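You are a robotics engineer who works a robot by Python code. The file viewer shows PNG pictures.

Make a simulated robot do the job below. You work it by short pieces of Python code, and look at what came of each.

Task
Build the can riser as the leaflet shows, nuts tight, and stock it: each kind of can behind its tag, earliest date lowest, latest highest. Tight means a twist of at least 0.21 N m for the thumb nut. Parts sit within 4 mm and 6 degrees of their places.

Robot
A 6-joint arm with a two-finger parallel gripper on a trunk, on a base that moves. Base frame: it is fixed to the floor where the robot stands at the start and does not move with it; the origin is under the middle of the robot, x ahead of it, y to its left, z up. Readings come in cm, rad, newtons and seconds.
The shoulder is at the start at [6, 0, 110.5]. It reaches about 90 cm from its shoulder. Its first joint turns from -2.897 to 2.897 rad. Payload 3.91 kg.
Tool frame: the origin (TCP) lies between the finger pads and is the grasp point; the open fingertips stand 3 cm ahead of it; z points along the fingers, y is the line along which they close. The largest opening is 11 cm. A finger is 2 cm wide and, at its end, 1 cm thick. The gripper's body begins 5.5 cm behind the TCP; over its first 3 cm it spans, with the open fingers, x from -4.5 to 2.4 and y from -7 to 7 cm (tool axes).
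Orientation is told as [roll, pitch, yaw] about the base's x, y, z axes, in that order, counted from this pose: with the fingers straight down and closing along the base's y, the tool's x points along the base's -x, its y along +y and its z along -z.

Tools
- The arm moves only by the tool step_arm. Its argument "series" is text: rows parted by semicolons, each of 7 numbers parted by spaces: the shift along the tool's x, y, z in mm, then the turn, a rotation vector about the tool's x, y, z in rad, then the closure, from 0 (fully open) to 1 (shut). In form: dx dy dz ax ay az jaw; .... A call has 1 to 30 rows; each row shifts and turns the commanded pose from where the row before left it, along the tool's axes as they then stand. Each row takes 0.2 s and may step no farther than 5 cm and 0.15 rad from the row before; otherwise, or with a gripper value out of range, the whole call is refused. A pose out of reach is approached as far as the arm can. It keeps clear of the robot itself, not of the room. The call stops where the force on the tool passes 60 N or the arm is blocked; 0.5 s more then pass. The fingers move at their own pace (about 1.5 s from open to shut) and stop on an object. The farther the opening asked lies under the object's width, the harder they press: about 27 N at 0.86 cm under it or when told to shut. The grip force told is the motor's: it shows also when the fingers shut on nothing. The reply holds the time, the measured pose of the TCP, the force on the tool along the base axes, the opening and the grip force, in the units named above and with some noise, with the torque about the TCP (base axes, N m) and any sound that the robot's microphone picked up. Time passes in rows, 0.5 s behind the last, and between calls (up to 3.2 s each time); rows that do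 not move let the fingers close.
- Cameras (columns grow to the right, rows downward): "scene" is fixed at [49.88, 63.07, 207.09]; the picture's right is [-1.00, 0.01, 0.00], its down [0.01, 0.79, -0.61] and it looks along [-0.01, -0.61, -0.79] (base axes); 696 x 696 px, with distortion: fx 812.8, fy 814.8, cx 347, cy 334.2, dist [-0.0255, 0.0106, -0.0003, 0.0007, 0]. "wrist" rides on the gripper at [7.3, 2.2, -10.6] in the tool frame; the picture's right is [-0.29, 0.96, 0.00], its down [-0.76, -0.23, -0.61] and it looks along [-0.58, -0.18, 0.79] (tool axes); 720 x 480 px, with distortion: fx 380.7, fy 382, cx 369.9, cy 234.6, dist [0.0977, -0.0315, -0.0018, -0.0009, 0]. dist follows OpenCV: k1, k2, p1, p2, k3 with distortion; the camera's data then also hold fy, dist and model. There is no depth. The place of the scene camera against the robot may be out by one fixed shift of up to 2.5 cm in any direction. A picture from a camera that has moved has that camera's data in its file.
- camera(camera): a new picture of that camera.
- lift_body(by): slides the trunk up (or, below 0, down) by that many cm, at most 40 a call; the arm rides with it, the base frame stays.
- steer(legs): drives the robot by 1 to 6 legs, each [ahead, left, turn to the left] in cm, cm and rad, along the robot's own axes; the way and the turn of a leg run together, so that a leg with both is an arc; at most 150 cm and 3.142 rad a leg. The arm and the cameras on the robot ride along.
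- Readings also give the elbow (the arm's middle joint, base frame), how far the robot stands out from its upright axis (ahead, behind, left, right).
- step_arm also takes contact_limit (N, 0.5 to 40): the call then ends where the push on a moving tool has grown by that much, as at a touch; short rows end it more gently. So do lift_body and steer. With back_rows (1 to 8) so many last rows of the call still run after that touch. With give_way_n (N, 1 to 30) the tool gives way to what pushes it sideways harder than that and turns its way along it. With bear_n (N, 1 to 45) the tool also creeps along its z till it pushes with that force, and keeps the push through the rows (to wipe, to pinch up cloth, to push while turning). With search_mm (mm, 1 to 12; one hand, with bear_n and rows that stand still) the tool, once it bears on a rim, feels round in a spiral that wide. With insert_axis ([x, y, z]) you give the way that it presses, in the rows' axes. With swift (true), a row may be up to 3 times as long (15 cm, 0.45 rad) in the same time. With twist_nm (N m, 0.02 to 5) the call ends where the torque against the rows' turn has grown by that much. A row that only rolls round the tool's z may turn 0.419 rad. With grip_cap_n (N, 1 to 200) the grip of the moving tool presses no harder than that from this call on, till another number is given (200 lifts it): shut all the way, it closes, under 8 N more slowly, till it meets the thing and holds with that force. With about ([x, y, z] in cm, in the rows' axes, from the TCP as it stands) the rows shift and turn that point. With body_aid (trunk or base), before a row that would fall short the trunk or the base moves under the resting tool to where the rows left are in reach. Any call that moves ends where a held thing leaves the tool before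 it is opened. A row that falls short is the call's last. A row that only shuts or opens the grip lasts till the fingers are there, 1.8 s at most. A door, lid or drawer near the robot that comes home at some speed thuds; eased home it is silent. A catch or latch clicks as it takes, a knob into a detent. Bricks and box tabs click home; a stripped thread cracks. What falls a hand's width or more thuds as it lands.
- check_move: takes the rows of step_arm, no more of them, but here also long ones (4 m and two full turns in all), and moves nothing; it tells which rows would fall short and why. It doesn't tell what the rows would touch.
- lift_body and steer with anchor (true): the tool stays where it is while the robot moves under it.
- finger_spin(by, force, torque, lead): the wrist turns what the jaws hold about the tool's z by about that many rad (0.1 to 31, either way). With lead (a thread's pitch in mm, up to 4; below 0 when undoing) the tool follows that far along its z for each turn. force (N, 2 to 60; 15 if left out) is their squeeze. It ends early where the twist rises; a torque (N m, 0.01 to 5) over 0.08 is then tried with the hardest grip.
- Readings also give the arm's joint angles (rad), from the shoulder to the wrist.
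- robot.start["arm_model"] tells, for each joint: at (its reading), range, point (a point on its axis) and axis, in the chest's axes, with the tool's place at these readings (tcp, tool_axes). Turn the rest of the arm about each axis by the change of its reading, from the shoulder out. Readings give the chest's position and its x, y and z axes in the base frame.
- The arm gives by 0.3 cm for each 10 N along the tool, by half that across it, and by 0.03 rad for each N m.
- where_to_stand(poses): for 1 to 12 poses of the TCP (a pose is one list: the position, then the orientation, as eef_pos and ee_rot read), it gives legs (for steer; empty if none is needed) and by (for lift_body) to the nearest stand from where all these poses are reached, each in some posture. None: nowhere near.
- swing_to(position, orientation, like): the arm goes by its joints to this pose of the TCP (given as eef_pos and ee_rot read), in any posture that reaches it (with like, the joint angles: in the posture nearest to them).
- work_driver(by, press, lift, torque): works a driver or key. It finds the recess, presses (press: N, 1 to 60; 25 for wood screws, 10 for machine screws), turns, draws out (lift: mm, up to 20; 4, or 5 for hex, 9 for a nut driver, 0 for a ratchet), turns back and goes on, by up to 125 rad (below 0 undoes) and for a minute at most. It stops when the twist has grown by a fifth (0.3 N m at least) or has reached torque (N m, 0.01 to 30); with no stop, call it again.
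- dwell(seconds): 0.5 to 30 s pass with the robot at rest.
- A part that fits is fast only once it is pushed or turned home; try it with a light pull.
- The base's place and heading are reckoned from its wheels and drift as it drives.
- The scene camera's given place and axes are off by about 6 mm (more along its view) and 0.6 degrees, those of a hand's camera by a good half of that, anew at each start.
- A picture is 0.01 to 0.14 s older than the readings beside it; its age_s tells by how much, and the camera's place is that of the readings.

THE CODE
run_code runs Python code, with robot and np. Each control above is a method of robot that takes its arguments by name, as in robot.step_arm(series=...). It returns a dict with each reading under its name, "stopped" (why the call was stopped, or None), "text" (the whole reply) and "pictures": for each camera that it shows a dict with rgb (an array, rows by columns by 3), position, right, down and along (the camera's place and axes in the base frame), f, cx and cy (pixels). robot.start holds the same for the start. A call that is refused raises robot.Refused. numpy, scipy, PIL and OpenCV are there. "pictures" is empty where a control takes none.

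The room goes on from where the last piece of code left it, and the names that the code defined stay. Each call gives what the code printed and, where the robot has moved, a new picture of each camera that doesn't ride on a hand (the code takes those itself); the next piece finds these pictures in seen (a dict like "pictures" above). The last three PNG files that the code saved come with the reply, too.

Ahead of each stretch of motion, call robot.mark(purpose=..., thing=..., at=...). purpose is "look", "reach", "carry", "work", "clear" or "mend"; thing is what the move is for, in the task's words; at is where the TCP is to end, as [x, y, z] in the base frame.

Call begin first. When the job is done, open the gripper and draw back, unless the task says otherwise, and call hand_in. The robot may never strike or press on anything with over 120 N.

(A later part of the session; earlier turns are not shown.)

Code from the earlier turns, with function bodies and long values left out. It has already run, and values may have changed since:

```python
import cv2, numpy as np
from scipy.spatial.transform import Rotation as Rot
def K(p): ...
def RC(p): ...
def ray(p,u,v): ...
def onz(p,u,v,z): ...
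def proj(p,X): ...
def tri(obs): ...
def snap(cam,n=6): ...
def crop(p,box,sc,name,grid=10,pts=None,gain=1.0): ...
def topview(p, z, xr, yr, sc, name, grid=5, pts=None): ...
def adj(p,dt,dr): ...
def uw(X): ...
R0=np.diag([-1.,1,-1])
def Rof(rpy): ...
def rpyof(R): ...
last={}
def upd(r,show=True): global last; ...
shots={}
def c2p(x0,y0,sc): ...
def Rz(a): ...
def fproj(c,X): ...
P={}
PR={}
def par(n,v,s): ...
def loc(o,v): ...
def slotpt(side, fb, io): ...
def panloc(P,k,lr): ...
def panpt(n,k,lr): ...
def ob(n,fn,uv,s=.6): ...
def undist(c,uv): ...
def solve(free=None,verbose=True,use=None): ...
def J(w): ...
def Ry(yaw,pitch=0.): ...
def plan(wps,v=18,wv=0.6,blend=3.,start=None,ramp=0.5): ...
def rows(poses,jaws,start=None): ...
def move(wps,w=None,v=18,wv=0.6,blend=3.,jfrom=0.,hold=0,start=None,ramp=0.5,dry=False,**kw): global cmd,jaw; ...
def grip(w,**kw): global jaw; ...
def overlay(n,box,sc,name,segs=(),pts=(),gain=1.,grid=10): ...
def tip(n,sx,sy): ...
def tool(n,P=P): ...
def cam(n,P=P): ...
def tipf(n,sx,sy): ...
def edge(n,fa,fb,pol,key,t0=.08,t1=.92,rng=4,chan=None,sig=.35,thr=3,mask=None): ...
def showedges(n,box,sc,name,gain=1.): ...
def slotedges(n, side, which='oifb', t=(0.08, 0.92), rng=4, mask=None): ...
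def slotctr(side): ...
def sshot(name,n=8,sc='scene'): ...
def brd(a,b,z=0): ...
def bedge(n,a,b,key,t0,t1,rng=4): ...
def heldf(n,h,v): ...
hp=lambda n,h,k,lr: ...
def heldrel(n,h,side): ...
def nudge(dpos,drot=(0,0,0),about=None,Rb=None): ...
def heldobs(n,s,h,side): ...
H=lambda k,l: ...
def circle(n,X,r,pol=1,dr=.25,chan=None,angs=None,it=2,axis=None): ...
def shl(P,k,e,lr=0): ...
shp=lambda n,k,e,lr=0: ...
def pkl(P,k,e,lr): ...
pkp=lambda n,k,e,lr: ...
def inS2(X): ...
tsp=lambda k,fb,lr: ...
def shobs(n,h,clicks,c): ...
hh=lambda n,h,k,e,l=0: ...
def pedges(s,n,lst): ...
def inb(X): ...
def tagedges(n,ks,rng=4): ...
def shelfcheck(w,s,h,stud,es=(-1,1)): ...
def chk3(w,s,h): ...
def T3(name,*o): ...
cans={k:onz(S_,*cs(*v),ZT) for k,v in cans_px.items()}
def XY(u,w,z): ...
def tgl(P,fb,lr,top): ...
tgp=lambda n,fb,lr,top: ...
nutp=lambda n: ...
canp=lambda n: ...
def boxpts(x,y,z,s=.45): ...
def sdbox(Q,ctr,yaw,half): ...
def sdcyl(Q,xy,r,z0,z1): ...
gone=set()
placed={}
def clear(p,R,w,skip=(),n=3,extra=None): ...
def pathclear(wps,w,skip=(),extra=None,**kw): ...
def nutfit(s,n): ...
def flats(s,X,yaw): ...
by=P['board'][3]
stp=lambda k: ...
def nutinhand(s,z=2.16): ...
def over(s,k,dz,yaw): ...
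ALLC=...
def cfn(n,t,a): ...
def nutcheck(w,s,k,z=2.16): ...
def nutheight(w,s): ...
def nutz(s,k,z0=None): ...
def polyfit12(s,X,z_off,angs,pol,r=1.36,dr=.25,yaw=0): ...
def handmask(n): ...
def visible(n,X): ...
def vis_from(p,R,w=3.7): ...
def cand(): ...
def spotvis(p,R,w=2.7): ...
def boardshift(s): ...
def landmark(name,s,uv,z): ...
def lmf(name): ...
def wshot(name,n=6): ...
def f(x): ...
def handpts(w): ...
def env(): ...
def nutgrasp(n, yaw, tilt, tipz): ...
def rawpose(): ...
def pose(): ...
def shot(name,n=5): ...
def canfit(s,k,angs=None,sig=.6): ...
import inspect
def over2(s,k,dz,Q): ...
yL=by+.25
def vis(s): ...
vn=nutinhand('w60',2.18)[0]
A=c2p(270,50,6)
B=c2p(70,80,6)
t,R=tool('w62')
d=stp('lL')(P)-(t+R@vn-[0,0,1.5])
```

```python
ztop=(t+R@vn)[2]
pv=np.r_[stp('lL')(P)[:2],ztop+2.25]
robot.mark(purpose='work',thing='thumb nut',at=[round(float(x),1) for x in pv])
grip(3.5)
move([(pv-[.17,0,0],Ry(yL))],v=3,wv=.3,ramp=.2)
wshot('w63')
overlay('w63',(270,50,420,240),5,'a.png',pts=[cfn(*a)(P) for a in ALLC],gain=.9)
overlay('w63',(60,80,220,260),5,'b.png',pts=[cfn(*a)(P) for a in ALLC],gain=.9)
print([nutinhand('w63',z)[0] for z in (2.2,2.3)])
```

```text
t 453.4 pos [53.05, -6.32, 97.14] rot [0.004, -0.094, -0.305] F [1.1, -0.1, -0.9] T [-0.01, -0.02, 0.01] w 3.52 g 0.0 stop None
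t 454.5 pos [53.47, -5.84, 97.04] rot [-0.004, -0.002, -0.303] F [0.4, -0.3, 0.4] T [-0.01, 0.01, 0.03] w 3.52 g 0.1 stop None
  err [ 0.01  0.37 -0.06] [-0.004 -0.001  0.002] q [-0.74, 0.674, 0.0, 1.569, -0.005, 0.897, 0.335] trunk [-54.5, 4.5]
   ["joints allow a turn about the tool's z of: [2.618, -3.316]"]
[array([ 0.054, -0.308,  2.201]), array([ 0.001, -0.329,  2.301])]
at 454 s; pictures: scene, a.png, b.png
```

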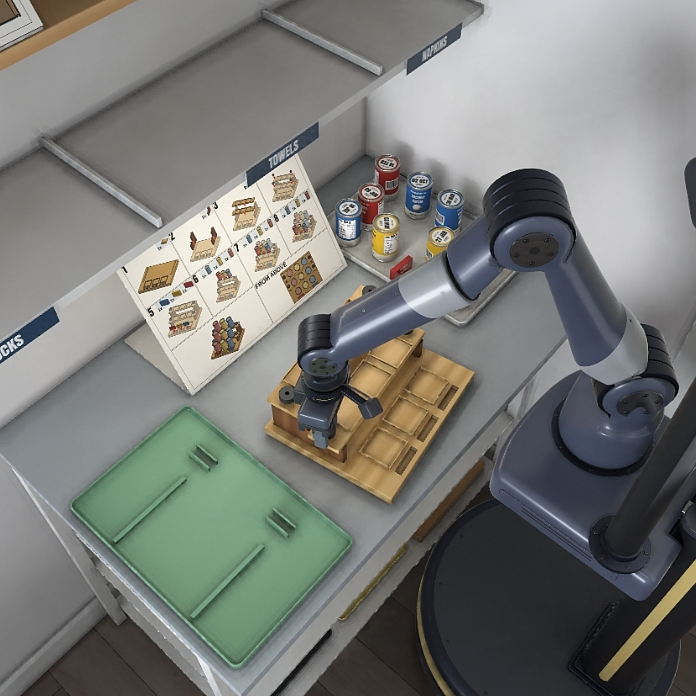

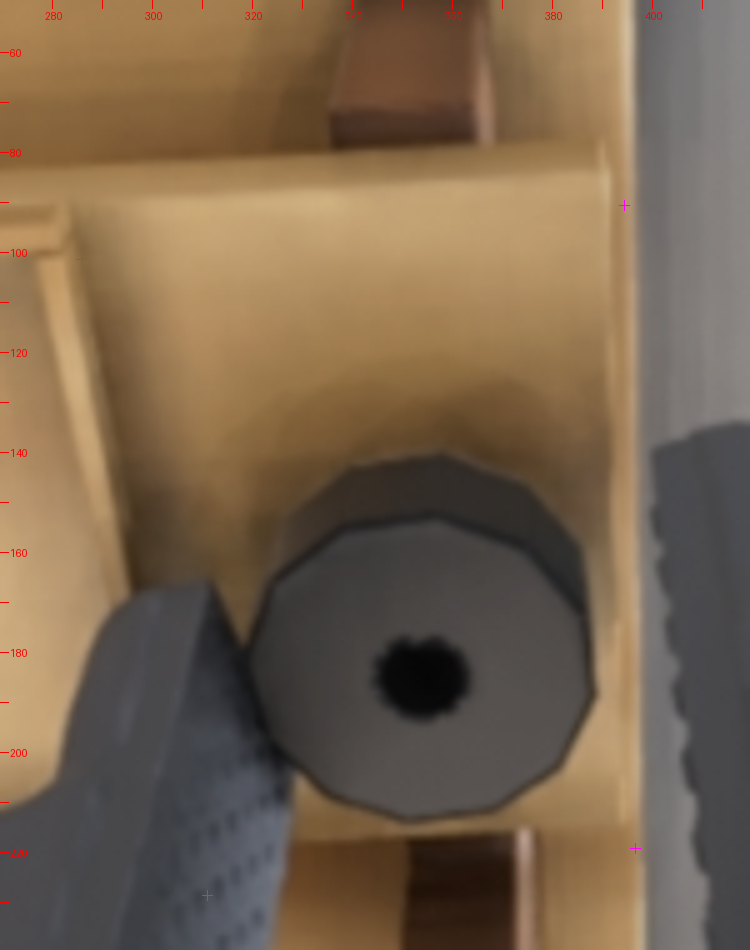

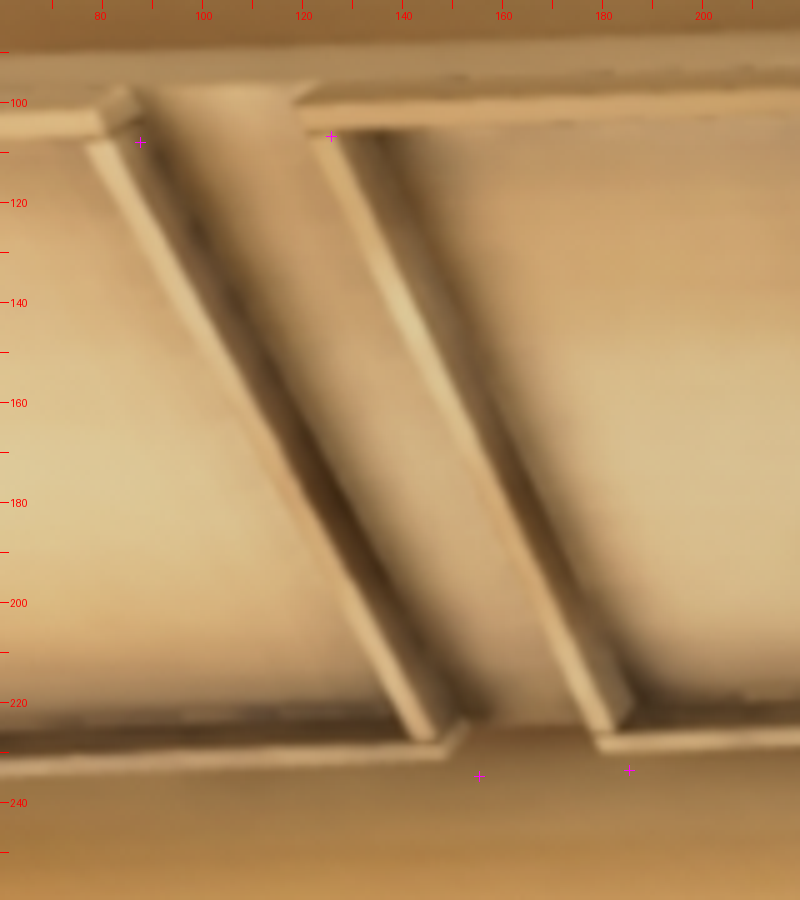

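```python
t,R=pose()
move([(t+R@[0.02,-.29,0],R)],v=1.5,ramp=.2)
wshot('w64')
print([nutinhand('w64',z)[0] for z in (2.2,2.3)])
```

```text
t 455.4 pos [53.44, -6.06, 97.09] rot [-0.003, -0.002, -0.306] F [0.4, 0.4, 0.4] T [-0.01, 0.03, -0.03] w 3.52 g 0.1 stop None
  err [0.08 0.05 0.05] [ 0.001 -0.    -0.003] q [-0.735, 0.67, 0.0, 1.574, -0.005, 0.895, 0.33] trunk [-54.5, 4.5]
   ["joints allow a turn about the tool's z of: [2.618, -3.316]"]
[array([0.01 , 0.022, 2.2  ]), array([-0.045,  0.003,  2.3  ])]
at 455 s; pictures: scene
```

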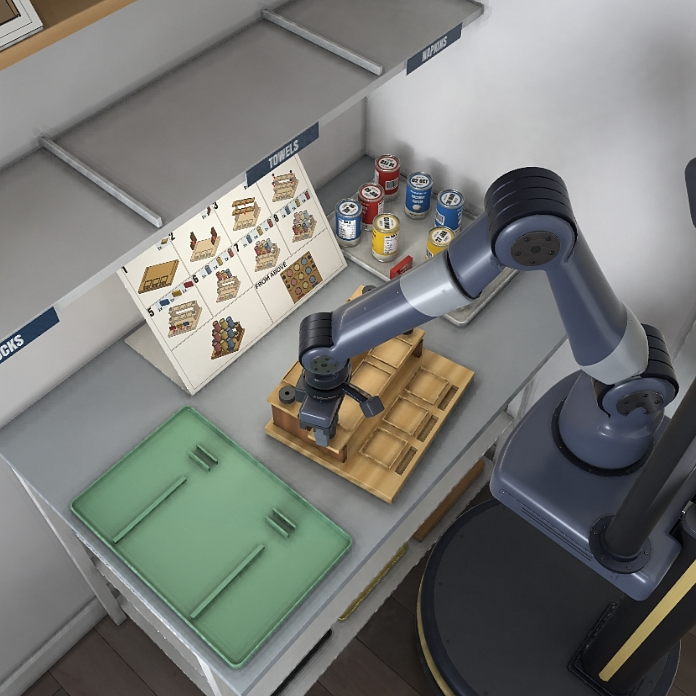

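```python
robot.mark(purpose='work',thing='thumb nut',at=[round(float(x),1) for x in pv-[0,0,.4]])
tot=0
for i in range(2):
    r=robot.finger_spin(by=31 if i==0 else 14,force=15,torque=0.27,lead=0.9);upd(r);jaw=J(r['grip_width']);print(r['text'].split('chest axes')[1][70:],r['joint angles'])
    if r['stopped']: break
sshot('s61');wshot('w65')
t,R=tool('w65')
overlay('w65',(60,0,620,280),2,'a.png',pts=[cfn(*a)(P) for a in ALLC],gain=1.)
print(nutz('w65','lL',.5))
```

```text
t 522.3 pos [53.33, -6.1, 96.85] rot [0.0, -0.009, -2.594] F [-0.4, -0.2, 0.0] T [0.03, 0.01, -0.01] w 4.03 g 0.2 stop None
005, 1.0]]
fingers rolled: 21.118
strokes: 8 [-0.737, 0.675, 0.0, 1.571, -0.003, 0.904, 2.621]
t 554.3 pos [53.25, -6.17, 96.8] rot [-0.006, 0.017, -0.035] F [-0.9, -0.2, -0.4] T [0.03, -0.01, 0.02] w 4.03 g 0.0 stop the twist at the wrist rose to the torque asked for
005, 1.0]]
fingers rolled: 4.328
strokes: 4
stopped: the twist at the wrist rose to the torque asked for [-0.733, 0.682, 0.0, 1.564, -0.002, 0.913, 0.058]
(np.float64(1.462), array([-0.01, -0.03]))
at 554 s; pictures: scene, a.png
```

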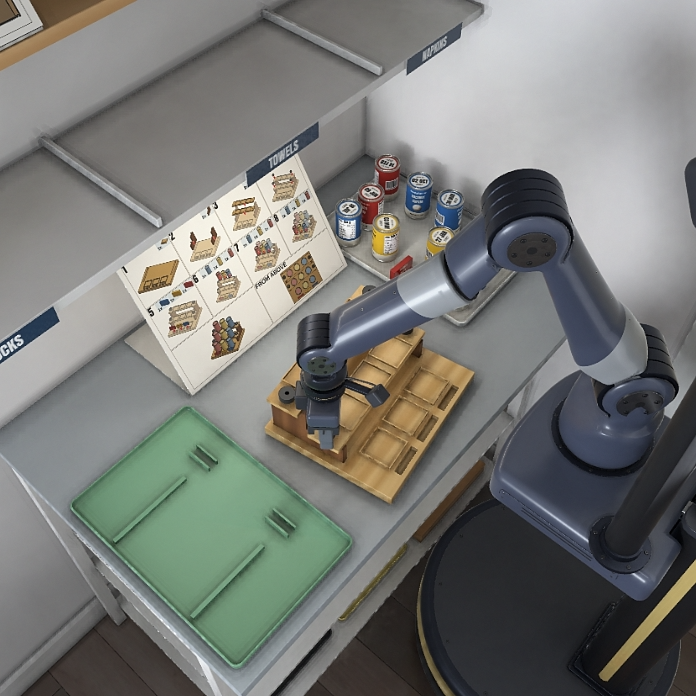

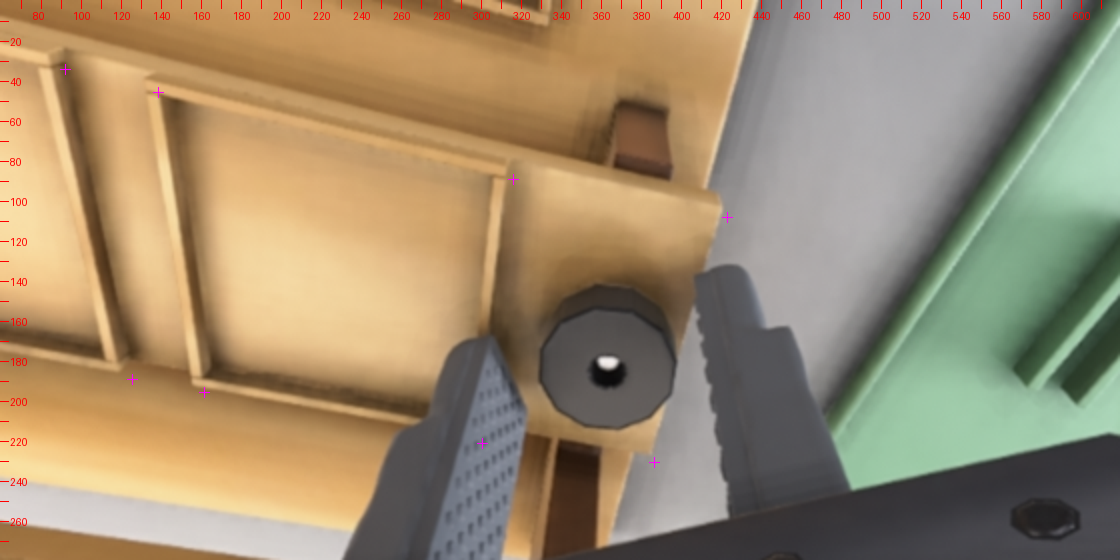

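```python
placed['nut_lL']=lambda Q:sdcyl(Q,stp('lL')(P),1.4,P['loS'][2],P['loS'][2]+1.65)
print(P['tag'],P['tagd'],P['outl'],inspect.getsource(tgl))
ZT=P['zz'][0]+2.85
def taggrasp(k,tilt,ov=1.3,dx=0,dy=0):
    R=Ry(P[k][2],-tilt);top=np.r_[P[k][:2],ZT]+Rz(P[k][2])@[dx,dy,0]
    return top-[0,0,ov]-R@[0,0,3.05],R
for k,tilts in (('tR',(0,)),('tB',(0,5)),('tY',(10,12,14,16,18))):
    for tl_ in tilts:
        for dx in (0,.3,-.3):
            p,R=taggrasp(k,np.radians(tl_),dx=dx);print(k,tl_,dx,clear(p,R,6.3,skip=(k,),n=4))
def slotc(k): return loc(P['board'],[P['tag'][0],k*P['pock'][0],0])
def reach(p,R):
    return robot.check_move(series=rows([(p,R)],[jaw])[0])['text']
for k,tl_ in((1,0),(-1,0),(0,15)):
    R=Ry(by,-np.radians(tl_))
    for h in(.6,6): print(k,h,uw(slotc(k)),reach(slotc(k)+[0,0,h]-R@[0,0,3.05],R))
```

```text
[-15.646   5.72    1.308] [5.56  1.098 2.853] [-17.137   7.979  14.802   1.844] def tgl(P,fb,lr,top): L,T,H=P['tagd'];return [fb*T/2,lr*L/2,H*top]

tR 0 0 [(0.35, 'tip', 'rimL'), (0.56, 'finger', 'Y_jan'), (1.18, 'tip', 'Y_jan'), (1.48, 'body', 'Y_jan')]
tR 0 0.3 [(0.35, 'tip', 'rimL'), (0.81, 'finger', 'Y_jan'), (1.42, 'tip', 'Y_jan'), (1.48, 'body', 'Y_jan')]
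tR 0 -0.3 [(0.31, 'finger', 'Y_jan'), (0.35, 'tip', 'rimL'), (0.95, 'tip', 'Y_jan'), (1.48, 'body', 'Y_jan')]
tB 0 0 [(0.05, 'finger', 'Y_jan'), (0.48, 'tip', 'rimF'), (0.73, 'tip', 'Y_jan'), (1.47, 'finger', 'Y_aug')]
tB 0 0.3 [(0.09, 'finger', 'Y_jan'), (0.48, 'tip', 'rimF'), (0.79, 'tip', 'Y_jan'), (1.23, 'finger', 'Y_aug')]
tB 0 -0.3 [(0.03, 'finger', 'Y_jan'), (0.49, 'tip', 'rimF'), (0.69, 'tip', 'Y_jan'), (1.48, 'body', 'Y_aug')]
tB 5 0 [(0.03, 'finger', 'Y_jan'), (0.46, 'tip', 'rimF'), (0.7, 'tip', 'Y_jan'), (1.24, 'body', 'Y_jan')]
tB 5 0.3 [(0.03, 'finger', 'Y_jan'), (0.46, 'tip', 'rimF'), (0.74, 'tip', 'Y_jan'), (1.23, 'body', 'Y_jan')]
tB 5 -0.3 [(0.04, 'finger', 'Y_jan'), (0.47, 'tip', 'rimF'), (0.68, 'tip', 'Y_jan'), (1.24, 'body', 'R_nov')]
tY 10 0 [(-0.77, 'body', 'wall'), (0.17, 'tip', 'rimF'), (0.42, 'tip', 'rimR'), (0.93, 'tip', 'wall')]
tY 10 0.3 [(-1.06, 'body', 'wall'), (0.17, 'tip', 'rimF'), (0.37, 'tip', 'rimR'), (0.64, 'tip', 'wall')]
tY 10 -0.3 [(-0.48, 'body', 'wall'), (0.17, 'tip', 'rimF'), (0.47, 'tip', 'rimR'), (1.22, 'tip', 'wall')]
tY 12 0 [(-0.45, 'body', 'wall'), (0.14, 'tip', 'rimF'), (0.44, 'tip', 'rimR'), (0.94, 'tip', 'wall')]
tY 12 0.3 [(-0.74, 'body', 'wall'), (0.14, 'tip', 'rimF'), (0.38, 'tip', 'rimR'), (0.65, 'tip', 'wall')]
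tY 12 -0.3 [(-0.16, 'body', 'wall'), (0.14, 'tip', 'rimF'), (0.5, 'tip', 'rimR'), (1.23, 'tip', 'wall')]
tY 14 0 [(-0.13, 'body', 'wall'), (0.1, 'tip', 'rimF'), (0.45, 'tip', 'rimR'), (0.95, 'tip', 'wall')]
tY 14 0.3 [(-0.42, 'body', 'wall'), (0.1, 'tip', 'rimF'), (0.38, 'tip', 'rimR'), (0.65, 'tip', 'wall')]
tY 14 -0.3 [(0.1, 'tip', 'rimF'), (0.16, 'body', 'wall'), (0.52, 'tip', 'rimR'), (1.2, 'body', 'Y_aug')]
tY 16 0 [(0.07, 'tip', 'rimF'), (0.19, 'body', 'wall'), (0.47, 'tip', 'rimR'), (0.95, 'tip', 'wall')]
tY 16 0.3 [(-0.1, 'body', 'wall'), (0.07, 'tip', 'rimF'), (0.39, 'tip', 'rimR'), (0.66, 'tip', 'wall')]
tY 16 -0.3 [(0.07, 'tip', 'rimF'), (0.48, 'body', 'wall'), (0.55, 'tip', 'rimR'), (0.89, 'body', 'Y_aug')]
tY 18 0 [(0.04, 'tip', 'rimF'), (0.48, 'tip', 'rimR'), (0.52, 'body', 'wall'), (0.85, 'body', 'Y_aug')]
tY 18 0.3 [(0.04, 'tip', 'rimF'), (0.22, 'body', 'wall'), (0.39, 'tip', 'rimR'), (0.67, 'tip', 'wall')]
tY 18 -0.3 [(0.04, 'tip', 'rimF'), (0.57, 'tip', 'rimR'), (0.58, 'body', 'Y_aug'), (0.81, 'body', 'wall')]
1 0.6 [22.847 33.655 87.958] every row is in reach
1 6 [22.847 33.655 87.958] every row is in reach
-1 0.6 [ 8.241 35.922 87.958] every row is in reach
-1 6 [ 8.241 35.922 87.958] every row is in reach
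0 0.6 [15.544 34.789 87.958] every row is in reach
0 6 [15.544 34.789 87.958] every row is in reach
at 554 s; pictures: scene
```

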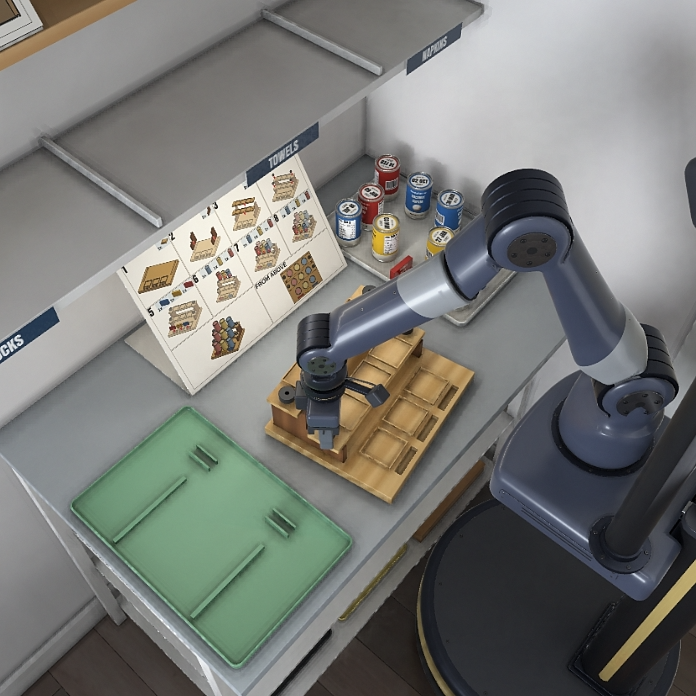

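```python
TS=[tsp(k,fb,lr) for k in(-1,0,1) for fb in(-1,1) for lr in(-1,1)]
best=[]
for n in shots:
    if n[0]!='w': continue
    c=cam(n);X=np.array([f(P) for f in TS]);uv=fproj(c,X);d=(X-c['position'])
    ok=(uv[:,0]>0)&(uv[:,0]<720)&(uv[:,1]>0)&(uv[:,1]<420-uv[:,0]*.3)&((d@c['along'])>.55*np.linalg.norm(d,axis=1))
    if ok.sum()>=4: best.append((n,int(ok.sum()),round(float(np.linalg.norm(d[ok],axis=1).min()),1)))
print(best)
overlay('w56',(0,150,300,300),4,'a.png',pts=[f(P) for f in TS],gain=1.)
overlay('s61',(350,360,490,500),7,'b.png',pts=[f(P) for f in TS],gain=1.2)
```

```text
[('w1', 4, 50.5), ('w0', 8, 51.7), ('w16', 10, 25.1), ('w17', 10, 24.7), ('w18', 10, 22.7), ('w21', 10, 33.4), ('w22', 10, 32.3), ('w23', 10, 32.4), ('w24', 10, 31.2), ('w41', 12, 38.2), ('w42', 10, 34.7), ('w43', 10, 33.9), ('w56', 10, 27.3)]
at 554 s; pictures: a.png, b.png
```

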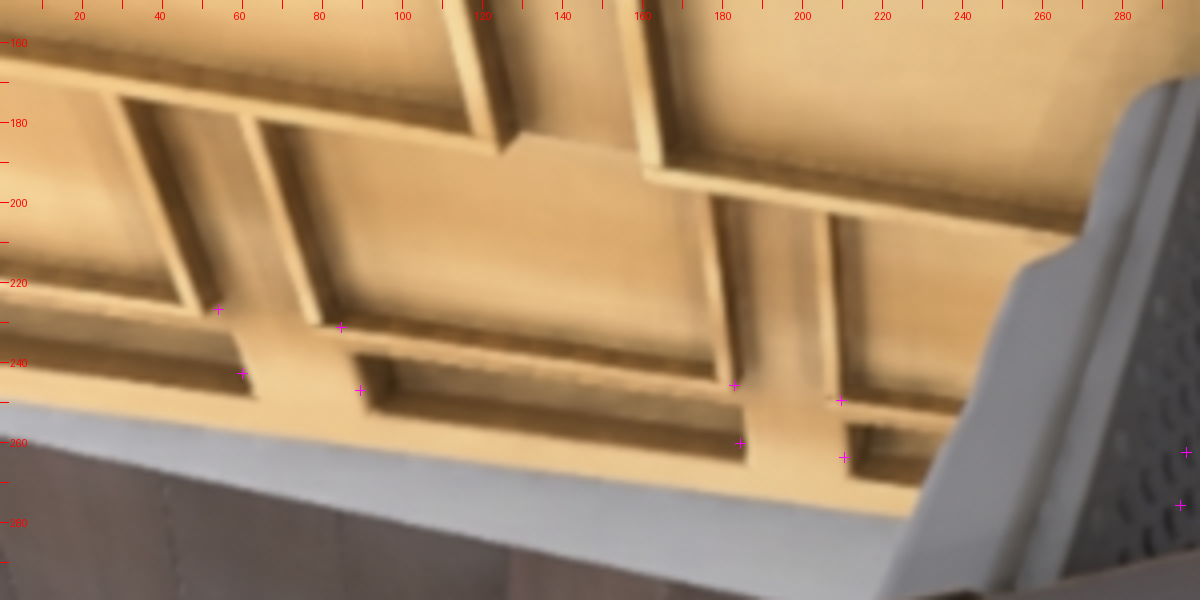

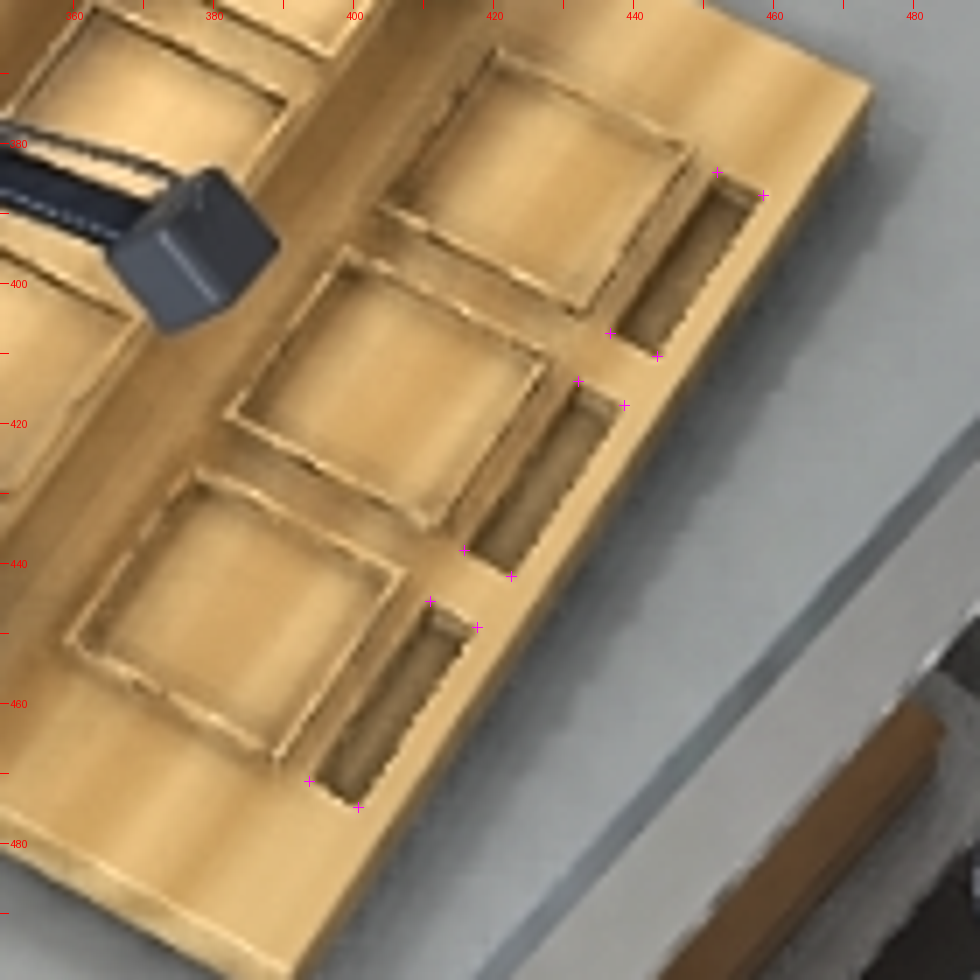

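```python
pg,Rg=taggrasp('tR',0,ov=1.2,dx=.1)
t,R=pose()
wps=[(t+[0,0,5],R),(XY(8,50,103.5),Ry(-.45)),(pg+XY(2,-.5,9.5),Rg),(pg+[0,0,3],Rg)]
print(pathclear(wps,6.4,v=18,wv=.7,blend=3,ramp=.6),pathclear(wps,4.03,v=18,wv=.7,blend=3,ramp=.6))
robot.mark(purpose='reach',thing='red tag',at=[round(float(x),1) for x in pg])
move(wps,w=6.4,jfrom=.25,v=18,wv=.7,blend=3,ramp=.6)
wshot('w66');sshot('s62')
def tagpts(k): return [tgp(k,fb,lr,top)(P) for fb in(-1,1) for lr in(-1,1) for top in(0,1)]
overlay('w66',(240,40,490,240),4,'a.png',pts=tagpts('tR'),gain=1.1)
overlay('w66',(0,0,720,480),1,'b.png',pts=[canp(k)(P) for k in cans],grid=0)
```

```text
[(0.19, 'tip', 'p_nut_hR'), (0.96, 'tip', 'low'), (0.98, 'finger', 'Y_jan'), (1.23, 'tip', 'Y_jan')] [(0.33, 'tip', 'p_nut_hR'), (0.61, 'tip', 'p_nut_lL'), (0.96, 'tip', 'low'), (1.71, 'finger', 'Y_jan')]
t 559.2 pos [40.47, -48.05, 93.52] rot [0.005, 0.004, -0.738] F [0.6, 0.3, -0.8] T [-0.03, -0.02, 0.03] w 6.43 g 0.0 stop None
  err [ 0.28 -0.05 -0.38] [ 0.006 -0.     0.001] q [0.199, 0.876, 0.0, 1.312, 0.003, 0.956, -0.176] trunk [-54.5, 4.5]
   ["joints allow a turn about the tool's z of: [3.142, -2.793]"]
at 559 s; pictures: scene, a.png, b.png
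```

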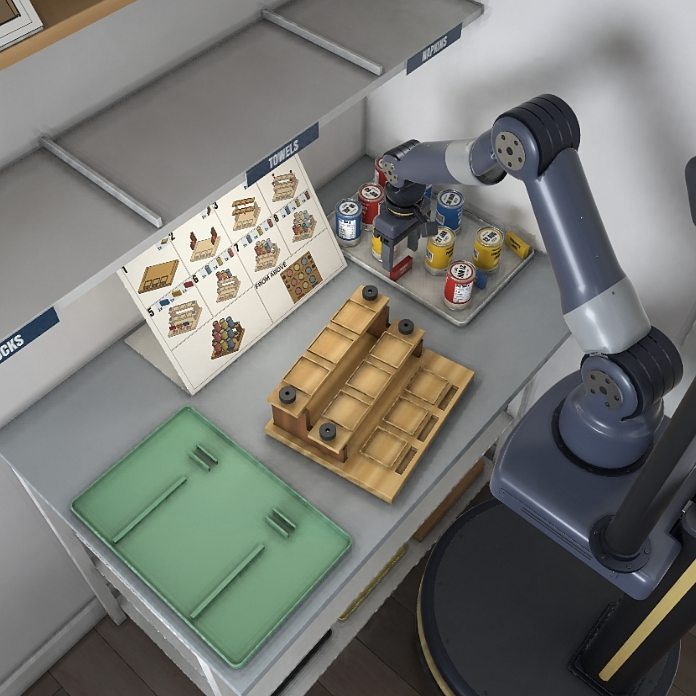

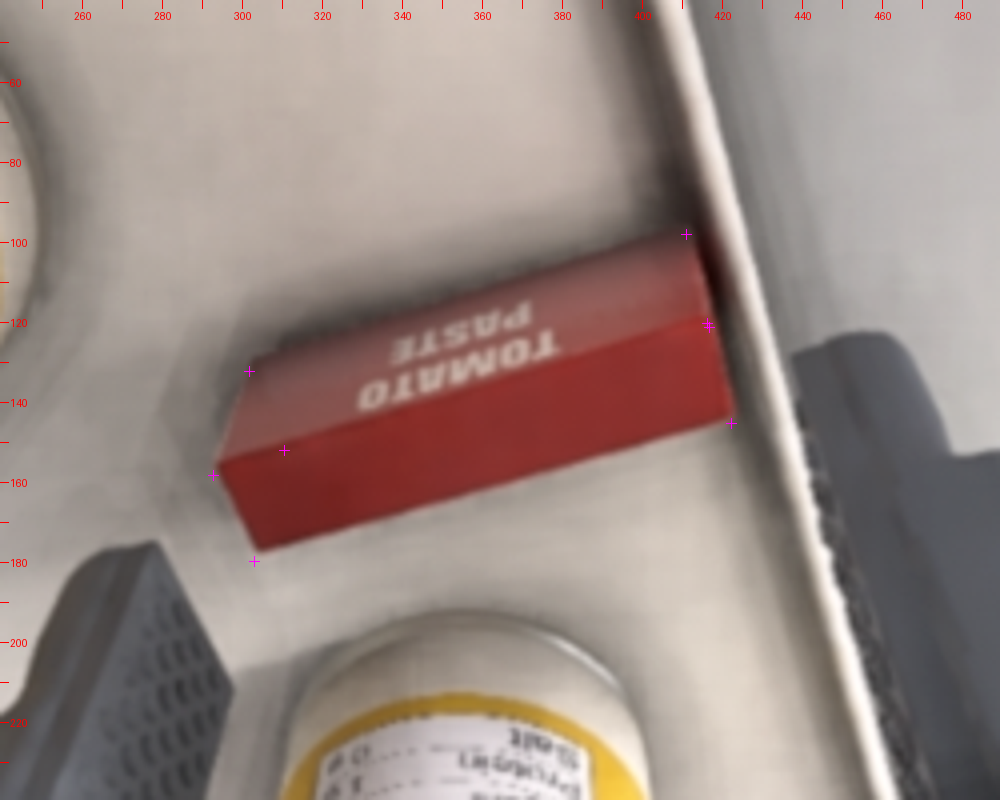

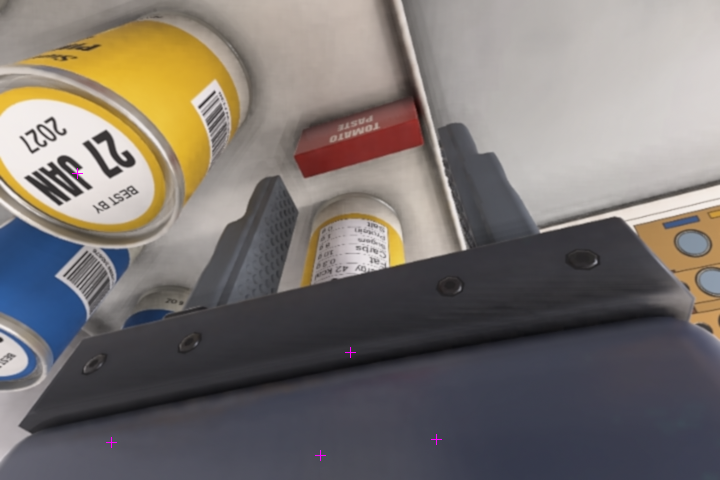

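```python
print('board shift',boardshift('s62'))
A=c2p(240,40,4)
# picture left = tool -y = tag's local -y
for a,uv in (((-1,-1,1),(216,464)),((1,-1,1),(257,552)),((1,1,1),(735,416)),((-1,1,1),(708,312)),((-1,-1,0),(254,362))):
    print(a,fproj(cam('w66'),tgp('tR',*a)(P))[0].round(1),np.round(A(*uv),1));ob('w66',tgp('tR',*a),A(*uv),.6)
canfit('w66','Y_jan',sig=2)
PR['tR']=(P['tR'].copy(),np.array([.08,.08,.03]))
solve(free=['n_w66','tR'],use=['w66'])
pg,Rg=taggrasp('tR',0,ov=1.2,dx=.1);t,R=tool('w66');print(R.T@(pg-t))
```

```text
{'s25e': 0.18}
{'s62e': 0.33}
board shift [-0.024  0.009 -0.     0.002]
(-1, -1, 1) [292.9 158.5] [293.5 155.5]
(1, -1, 1) [303.1 179.8] [303.8 177.5]
(1, 1, 1) [422.5 145.5] [423.2 143.5]
(-1, 1, 1) [416.8 121.3] [416.5 117.5]
(-1, -1, 0) [301.9 132.3] [303. 130.]
Y_jan [0.04 0.18 0.  ] 1.883 0.084
tR [39.9987, -47.7896, -0.7333] +- [0.046 0.053 0.006]
n_w66 [0.0127, -0.0713, 0.1004, -0.0002, 0.0005, 0.0001] +- [0.041 0.06  0.057 0.002 0.002 0.002]
{'w66': 0.47}
[ 0.301 -0.114  2.725]
at 559 s; pictures: none, as the robot has not moved
```

```python
n=P['n_w66'][:3]
move([(pg-n+[0,0,1.9],Rg),(pg-n,Rg)],v=2.5,contact_limit=3,ramp=.2,blend=.6)
if last['stopped'] is None: grip(0)
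wshot('w67')
overlay('w67',(240,70,490,270),4,'a.png',pts=tagpts('tR'),gain=1.1)
```

```text
t 560.9 pos [40.12, -47.79, 90.76] rot [-0.004, -0.002, -0.736] F [0.3, 0.2, 0.5] T [0.01, -0.05, -0.03] w 6.43 g 0.1 stop None
  err [-0.05  0.12 -0.04] [-0.004  0.001  0.   ] q [0.199, 0.918, 0.0, 1.335, -0.003, 0.885, -0.173] trunk [-54.5, 4.5]
   ["joints allow a turn about the tool's z of: [3.142, -2.793]"]
t 562.0 pos [40.12, -47.74, 90.78] rot [0.0, -0.006, -0.738] F [0.1, 0.6, 3.2] T [-0.04, 0.07, 0.01] w 5.5 g 26.5 stop None
at 562 s; pictures: scene, a.png
```

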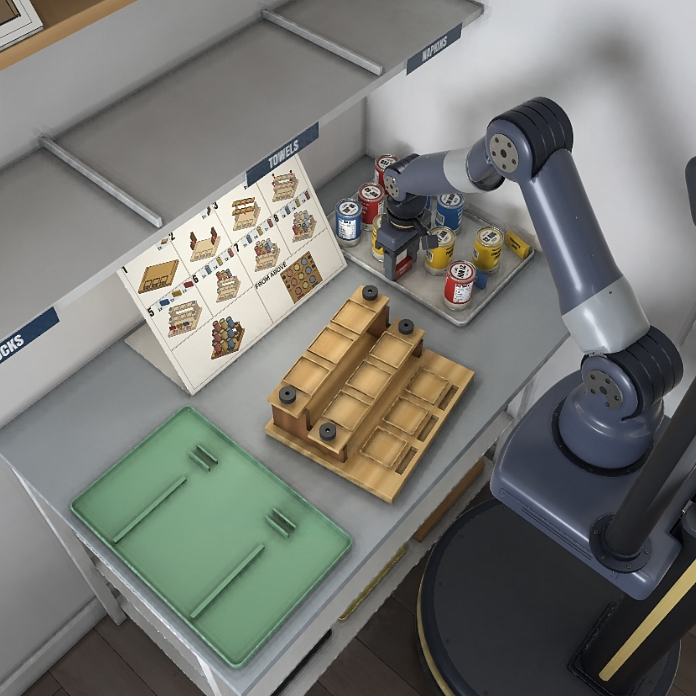

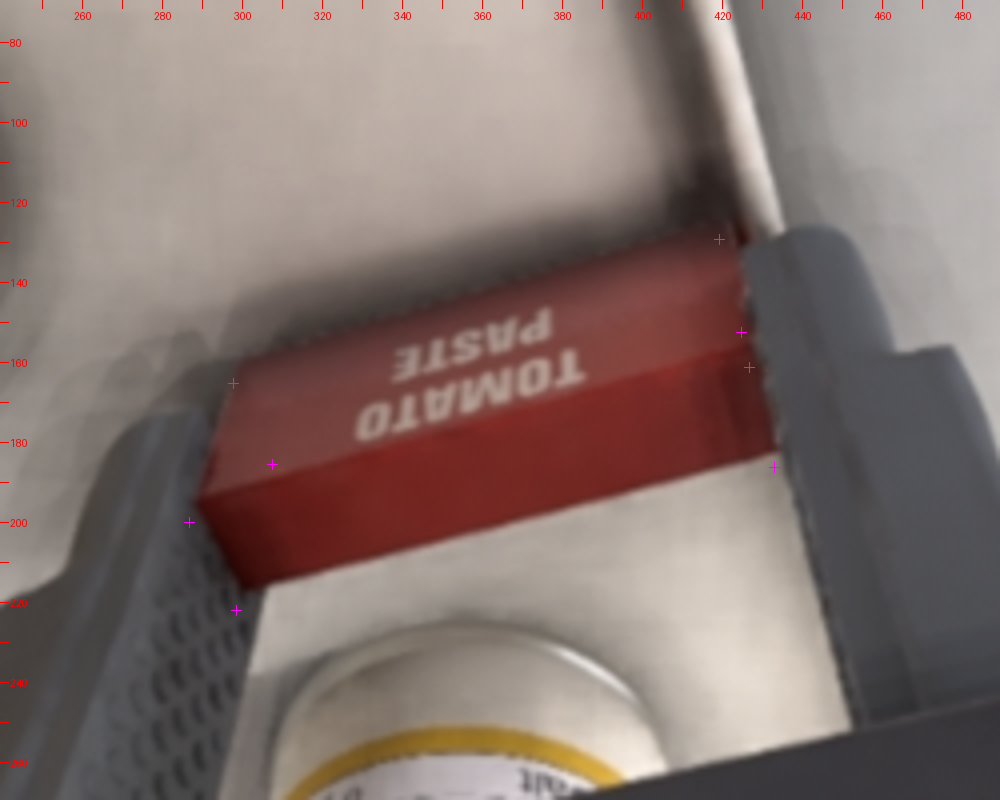

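```python
gone.add('tR')
def tagheld(tilt,ov,dx=0):
    R=Ry(0,-tilt);c=R@[0,0,3.05]+[-dx,0,ov]   # top centre relative to TCP, hand at yaw 0
    return (boxpts((-.55,.55),(-2.78,2.78),(-2.85,0),.4)+c)@R, R.T@(c-[0,0,2.85])
def go(wps,w=None,wc=None,extra=None,skip=(),minc=.3,ign=(),jfrom=0.,**kw):
    pk={k:v for k,v in kw.items() if k in('v','wv','blend','ramp')}
    ps=plan(wps,**pk);o={}
    w0=last['grip_width'];n=len(ps)
    for i,(q,Qq) in enumerate(ps):
        ws=[w0] if (w is None or i<jfrom*n) else ([w0,w] if i<jfrom*n+8 else [w])
        for ww in ws:
            for d,a,b in clear(q,Qq,ww,skip,4,extra):
                if (a,b) not in o or d<o[(a,b)][0]: o[(a,b)]=(d,i)
    lst=sorted((d,k,i) for k,(d,i) in o.items());print(n,'rows',lst[:5])
    bad=[x for x in lst if x[0]<minc and x[1] not in ign]
    if bad: print('NOT MOVED',bad);return None
    txt=robot.check_move(series=';'.join(rows(ps,[jaw]*n)))['text']
    if 'every row is in reach' not in txt: print('NOT MOVED',txt);return None
    return move(wps,w=w,jfrom=jfrom,**kw)
TH,vb=tagheld(0,1.2,.1)
Q=Ry(by);hov=slotc(1)+[0,0,2.6]-Q@vb
t,R=pose()
wps=[(t+[0,0,8.5],R),(XY(-4,52,102.3),R),(XY(10,38.5,101),Q),(hov+[0,0,2],Q),(hov,Q)]
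robot.mark(purpose='carry',thing='red tag',at=[round(float(x),1) for x in hov])
r=go(wps,extra=TH,v=18,wv=.7,blend=3,ramp=.6)
if r:
    wshot('w68');sshot('s63')
    overlay('w68',(0,0,720,300),2,'a.png',pts=[f(P) for f in TS],gain=1.,grid=20)
```

```text
19 rows [(-0.14, ('held', 'rimL'), 0), (0.91, ('tip', 'rimL'), 0), (0.93, ('finger', 'Y_jan'), 0), (1.45, ('tip', 'Y_jan'), 0), (2.49, ('held', 'Y_jan'), 3)]
NOT MOVED [(-0.14, ('held', 'rimL'), 0)]
at 562 s; pictures: none, as the robot has not moved
```

```python
wps=[(t+XY(-.15,0,2),R),(t+XY(0,0,8.5),R),(XY(-4,52,102.3),R),(XY(10,38.5,101),Q),(hov+[0,0,2],Q),(hov,Q)]
r=go(wps,extra=TH,v=18,wv=.7,blend=3,ramp=.6,ign=[('held','rimL')])
if r:
    wshot('w68');sshot('s63')
    overlay('w68',(0,0,720,300),2,'a.png',pts=[f(P) for f in TS],gain=1.,grid=20)
```

```text
19 rows [(-0.09, ('held', 'rimL'), 0), (0.9, ('tip', 'rimL'), 0), (0.91, ('finger', 'Y_jan'), 0), (1.36, ('tip', 'Y_jan'), 1), (2.42, ('held', 'Y_jan'), 1)]
t 567.0 pos [40.6, -4.76, 95.33] rot [-0.003, 0.003, -0.555] F [-0.3, 0.7, -0.5] T [0.01, -0.02, -0.01] w 5.5 g 27.1 stop None
  err [-0.16 -0.12  0.07] [-0.001  0.004  0.   ] q [-0.785, 0.469, 0.0, 2.011, 0.0, 0.665, 0.625] trunk [-54.5, 4.5]
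   ["joints allow a turn about the tool's z of: [2.269, -3.491]"]
at 567 s; pictures: scene, a.png
```

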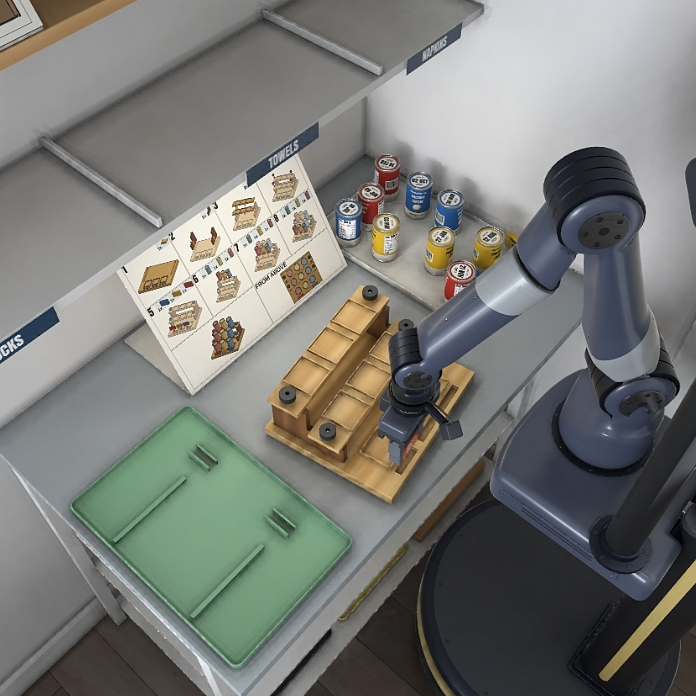

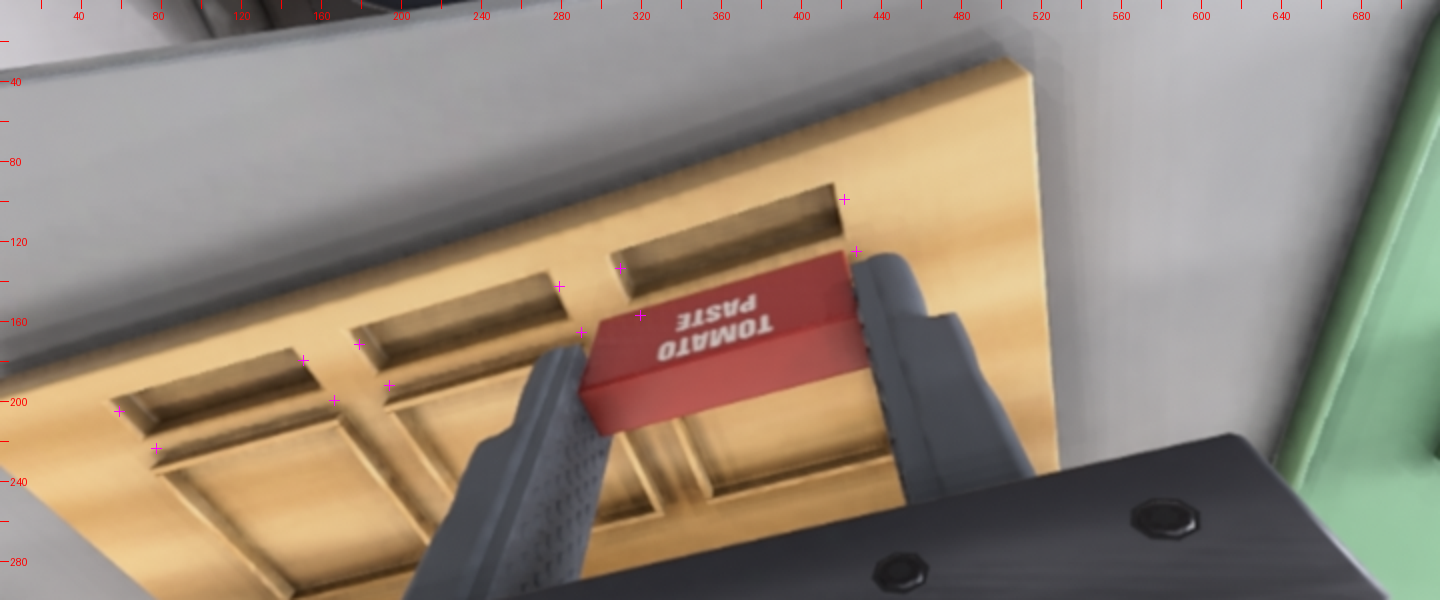

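```python
overlay('w68',(280,75,450,230),6,'a.png',gain=1.)
overlay('w68',(40,120,300,310),4,'b.png',gain=1.)
```

```text
at 567 s; pictures: a.png, b.png
```

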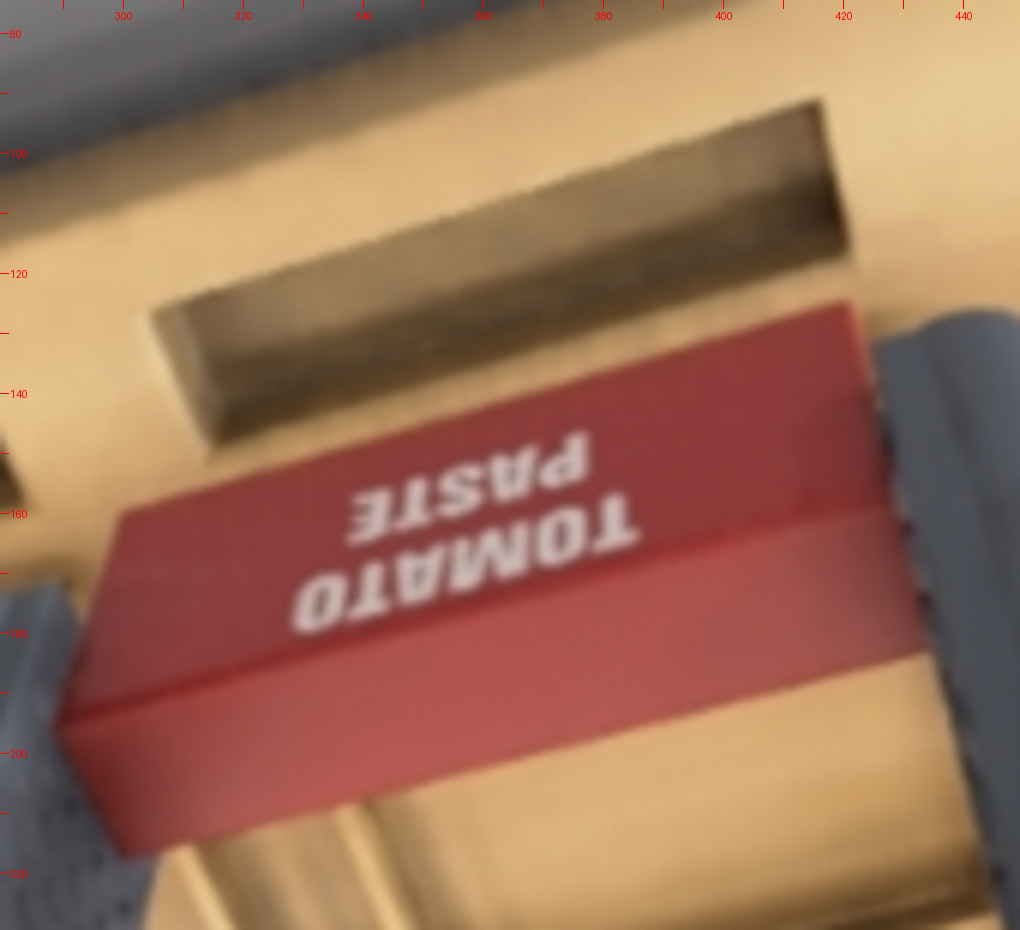

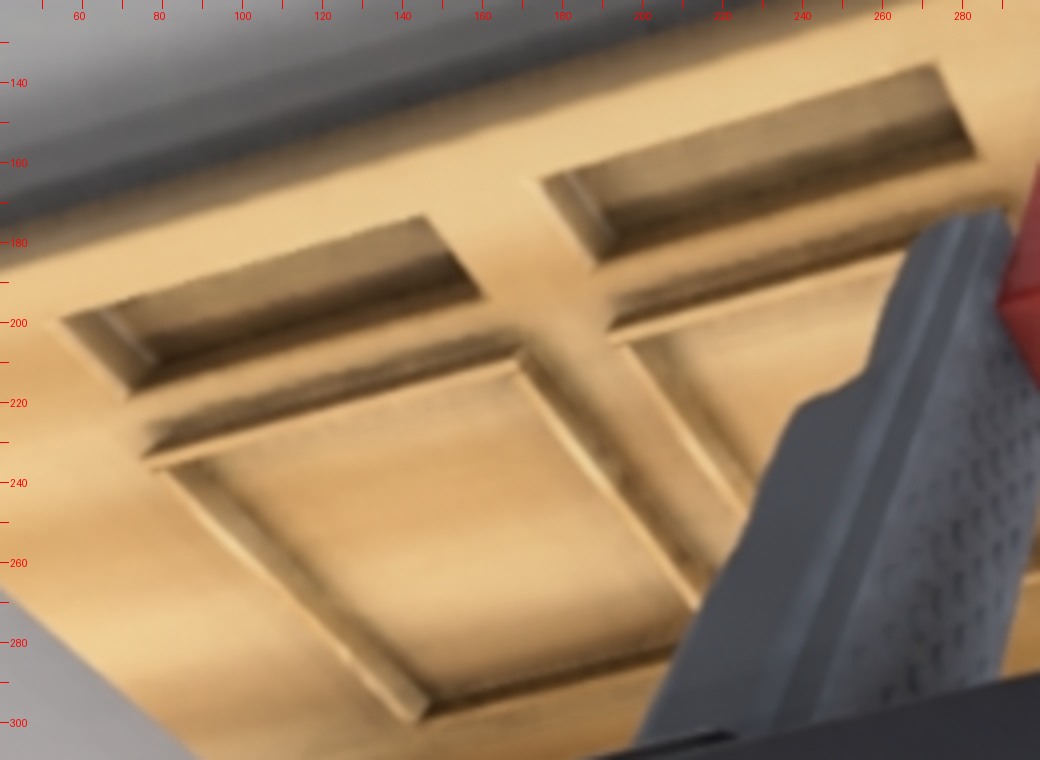

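```python
A=c2p(280,75,6);B=c2p(40,120,4)
s='w68'
for a,uv in (((1,-1,-1),A(147,314)),((1,1,-1),A(213,452)),((1,-1,1),A(823,97)),((1,1,1),A(851,251)),
             ((0,-1,-1),B(537,180)),((0,1,-1),B(598,268)),((0,-1,1),B(935,62)),((0,1,1),B(980,156)),
             ((-1,-1,-1),B(58,319)),((-1,1,-1),B(133,397)),((-1,-1,1),B(424,214)),((-1,1,1),B(487,297))):
    ob(s,tsp(*a),uv,.6)
def taghand(s,h,vb,tilt,obs):
    par(h,np.r_[vb,0,-tilt,0] if False else np.r_[vb,Rot.from_matrix(Ry(0,-tilt).T@R0.T).as_rotvec()],[.25,.05,.15,.006,.03,.01])
    for a,uv in obs: ob(s,heldf(s,h,lambda P,a=a:tgl(P,*a)),uv,.6)
taghand(s,'htR',vb,0,[((-1,-1,0),A(118,514)),((-1,1,0),A(852,298)),((-1,-1,1),A(55,727)),((1,-1,1),A(126,860)),((1,1,1),A(933,652))])
solve(free=['n_w68','htR'],use=[s])
solve(free=['n_w68','htR','tag'],use=[s])
def tagtarget(s,h,k,dz):
    x=P[h];n=P['n_'+s];Rh=Rot.from_rotvec(x[3:]).as_matrix()@R0
    Qq=Rz(by)@Rh.T;p=slotc(k)+[0,0,dz]-Qq@x[:3]
    return p-n[:3],Rot.from_rotvec(-n[3:]).as_matrix()@Qq
def tagerr(s,h,k):
    t,R=tool(s);x=P[h];Rw=R@Rot.from_rotvec(x[3:]).as_matrix()@R0
    return Rz(by).T@(t+R@x[:3]-slotc(k)),Rot.from_matrix(Rz(by).T@Rw).as_rotvec()
print(tagerr(s,'htR',1))
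```

```text
n_w68 [0.4079, -0.066, 0.1847, 0.0002, -0.0005, -0.0024] +- [0.021 0.023 0.041 0.002 0.002 0.001]
htR [0.0774, -0.0141, 4.6668, -0.0033, 0.0283, 0.0041] +- [0.028 0.016 0.049 0.005 0.01  0.005]
{'w68': 0.39}
tag [-16.0349, 5.6887, 1.3105] +- [0.143 0.022 0.019]
n_w68 [0.0825, 0.1216, 0.1608, 0.0003, -0.0001, -0.0026] +- [0.12  0.077 0.042 0.002 0.002 0.001]
htR [0.0774, -0.0141, 4.6668, -0.0033, 0.0283, 0.0041] +- [0.028 0.016 0.049 0.005 0.01  0.005]
{'w68': 0.37}
(array([ 0.325, -0.067,  2.867]), array([ 0.001,  0.031, -0.006]))
at 567 s; pictures: none, as the robot has not moved
```

```python
P['tag']=np.array([-15.646,5.70,1.31]);PR['htR'][1][4]=.008
solve(free=['n_w68','htR'],use=['w68'])
print(tagerr('w68','htR',1))
pp,QQ=tagtarget('w68','htR',1,.3)
robot.mark(purpose='carry',thing='red tag',at=[round(float(x),1) for x in pp])
move([(pp,QQ)],v=5,ramp=.4)
wshot('w69')
overlay('w69',(270,90,450,230),6,'a.png',gain=1.,pts=[f(P) for f in TS])
overlay('w69',(10,130,290,280),4,'b.png',gain=1.,pts=[f(P) for f in TS])
```

```text
n_w68 [0.4079, -0.0729, 0.1743, 0.0002, -0.0005, -0.0024] +- [0.021 0.023 0.04  0.002 0.002 0.001]
htR [0.06, -0.0115, 4.6507, -0.0027, 0.0132, 0.0025] +- [0.029 0.016 0.049 0.005 0.008 0.005]
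{'w68': 0.42}
(array([ 0.335, -0.058,  2.896]), array([ 0.   ,  0.016, -0.005]))
t 568.5 pos [40.25, -4.43, 92.92] rot [0.004, -0.009, -0.553] F [0.7, -0.2, 0.0] T [-0.01, -0.03, -0.01] w 5.5 g 26.6 stop None
  err [-0.03  0.06  0.19] [ 0.008 -0.001 -0.003] q [-0.798, 0.536, 0.0, 2.04, -0.005, 0.555, 0.642] trunk [-54.5, 4.5]
   ["joints allow a turn about the tool's z of: [2.269, -3.665]"]
at 569 s; pictures: scene, a.png, b.png
```

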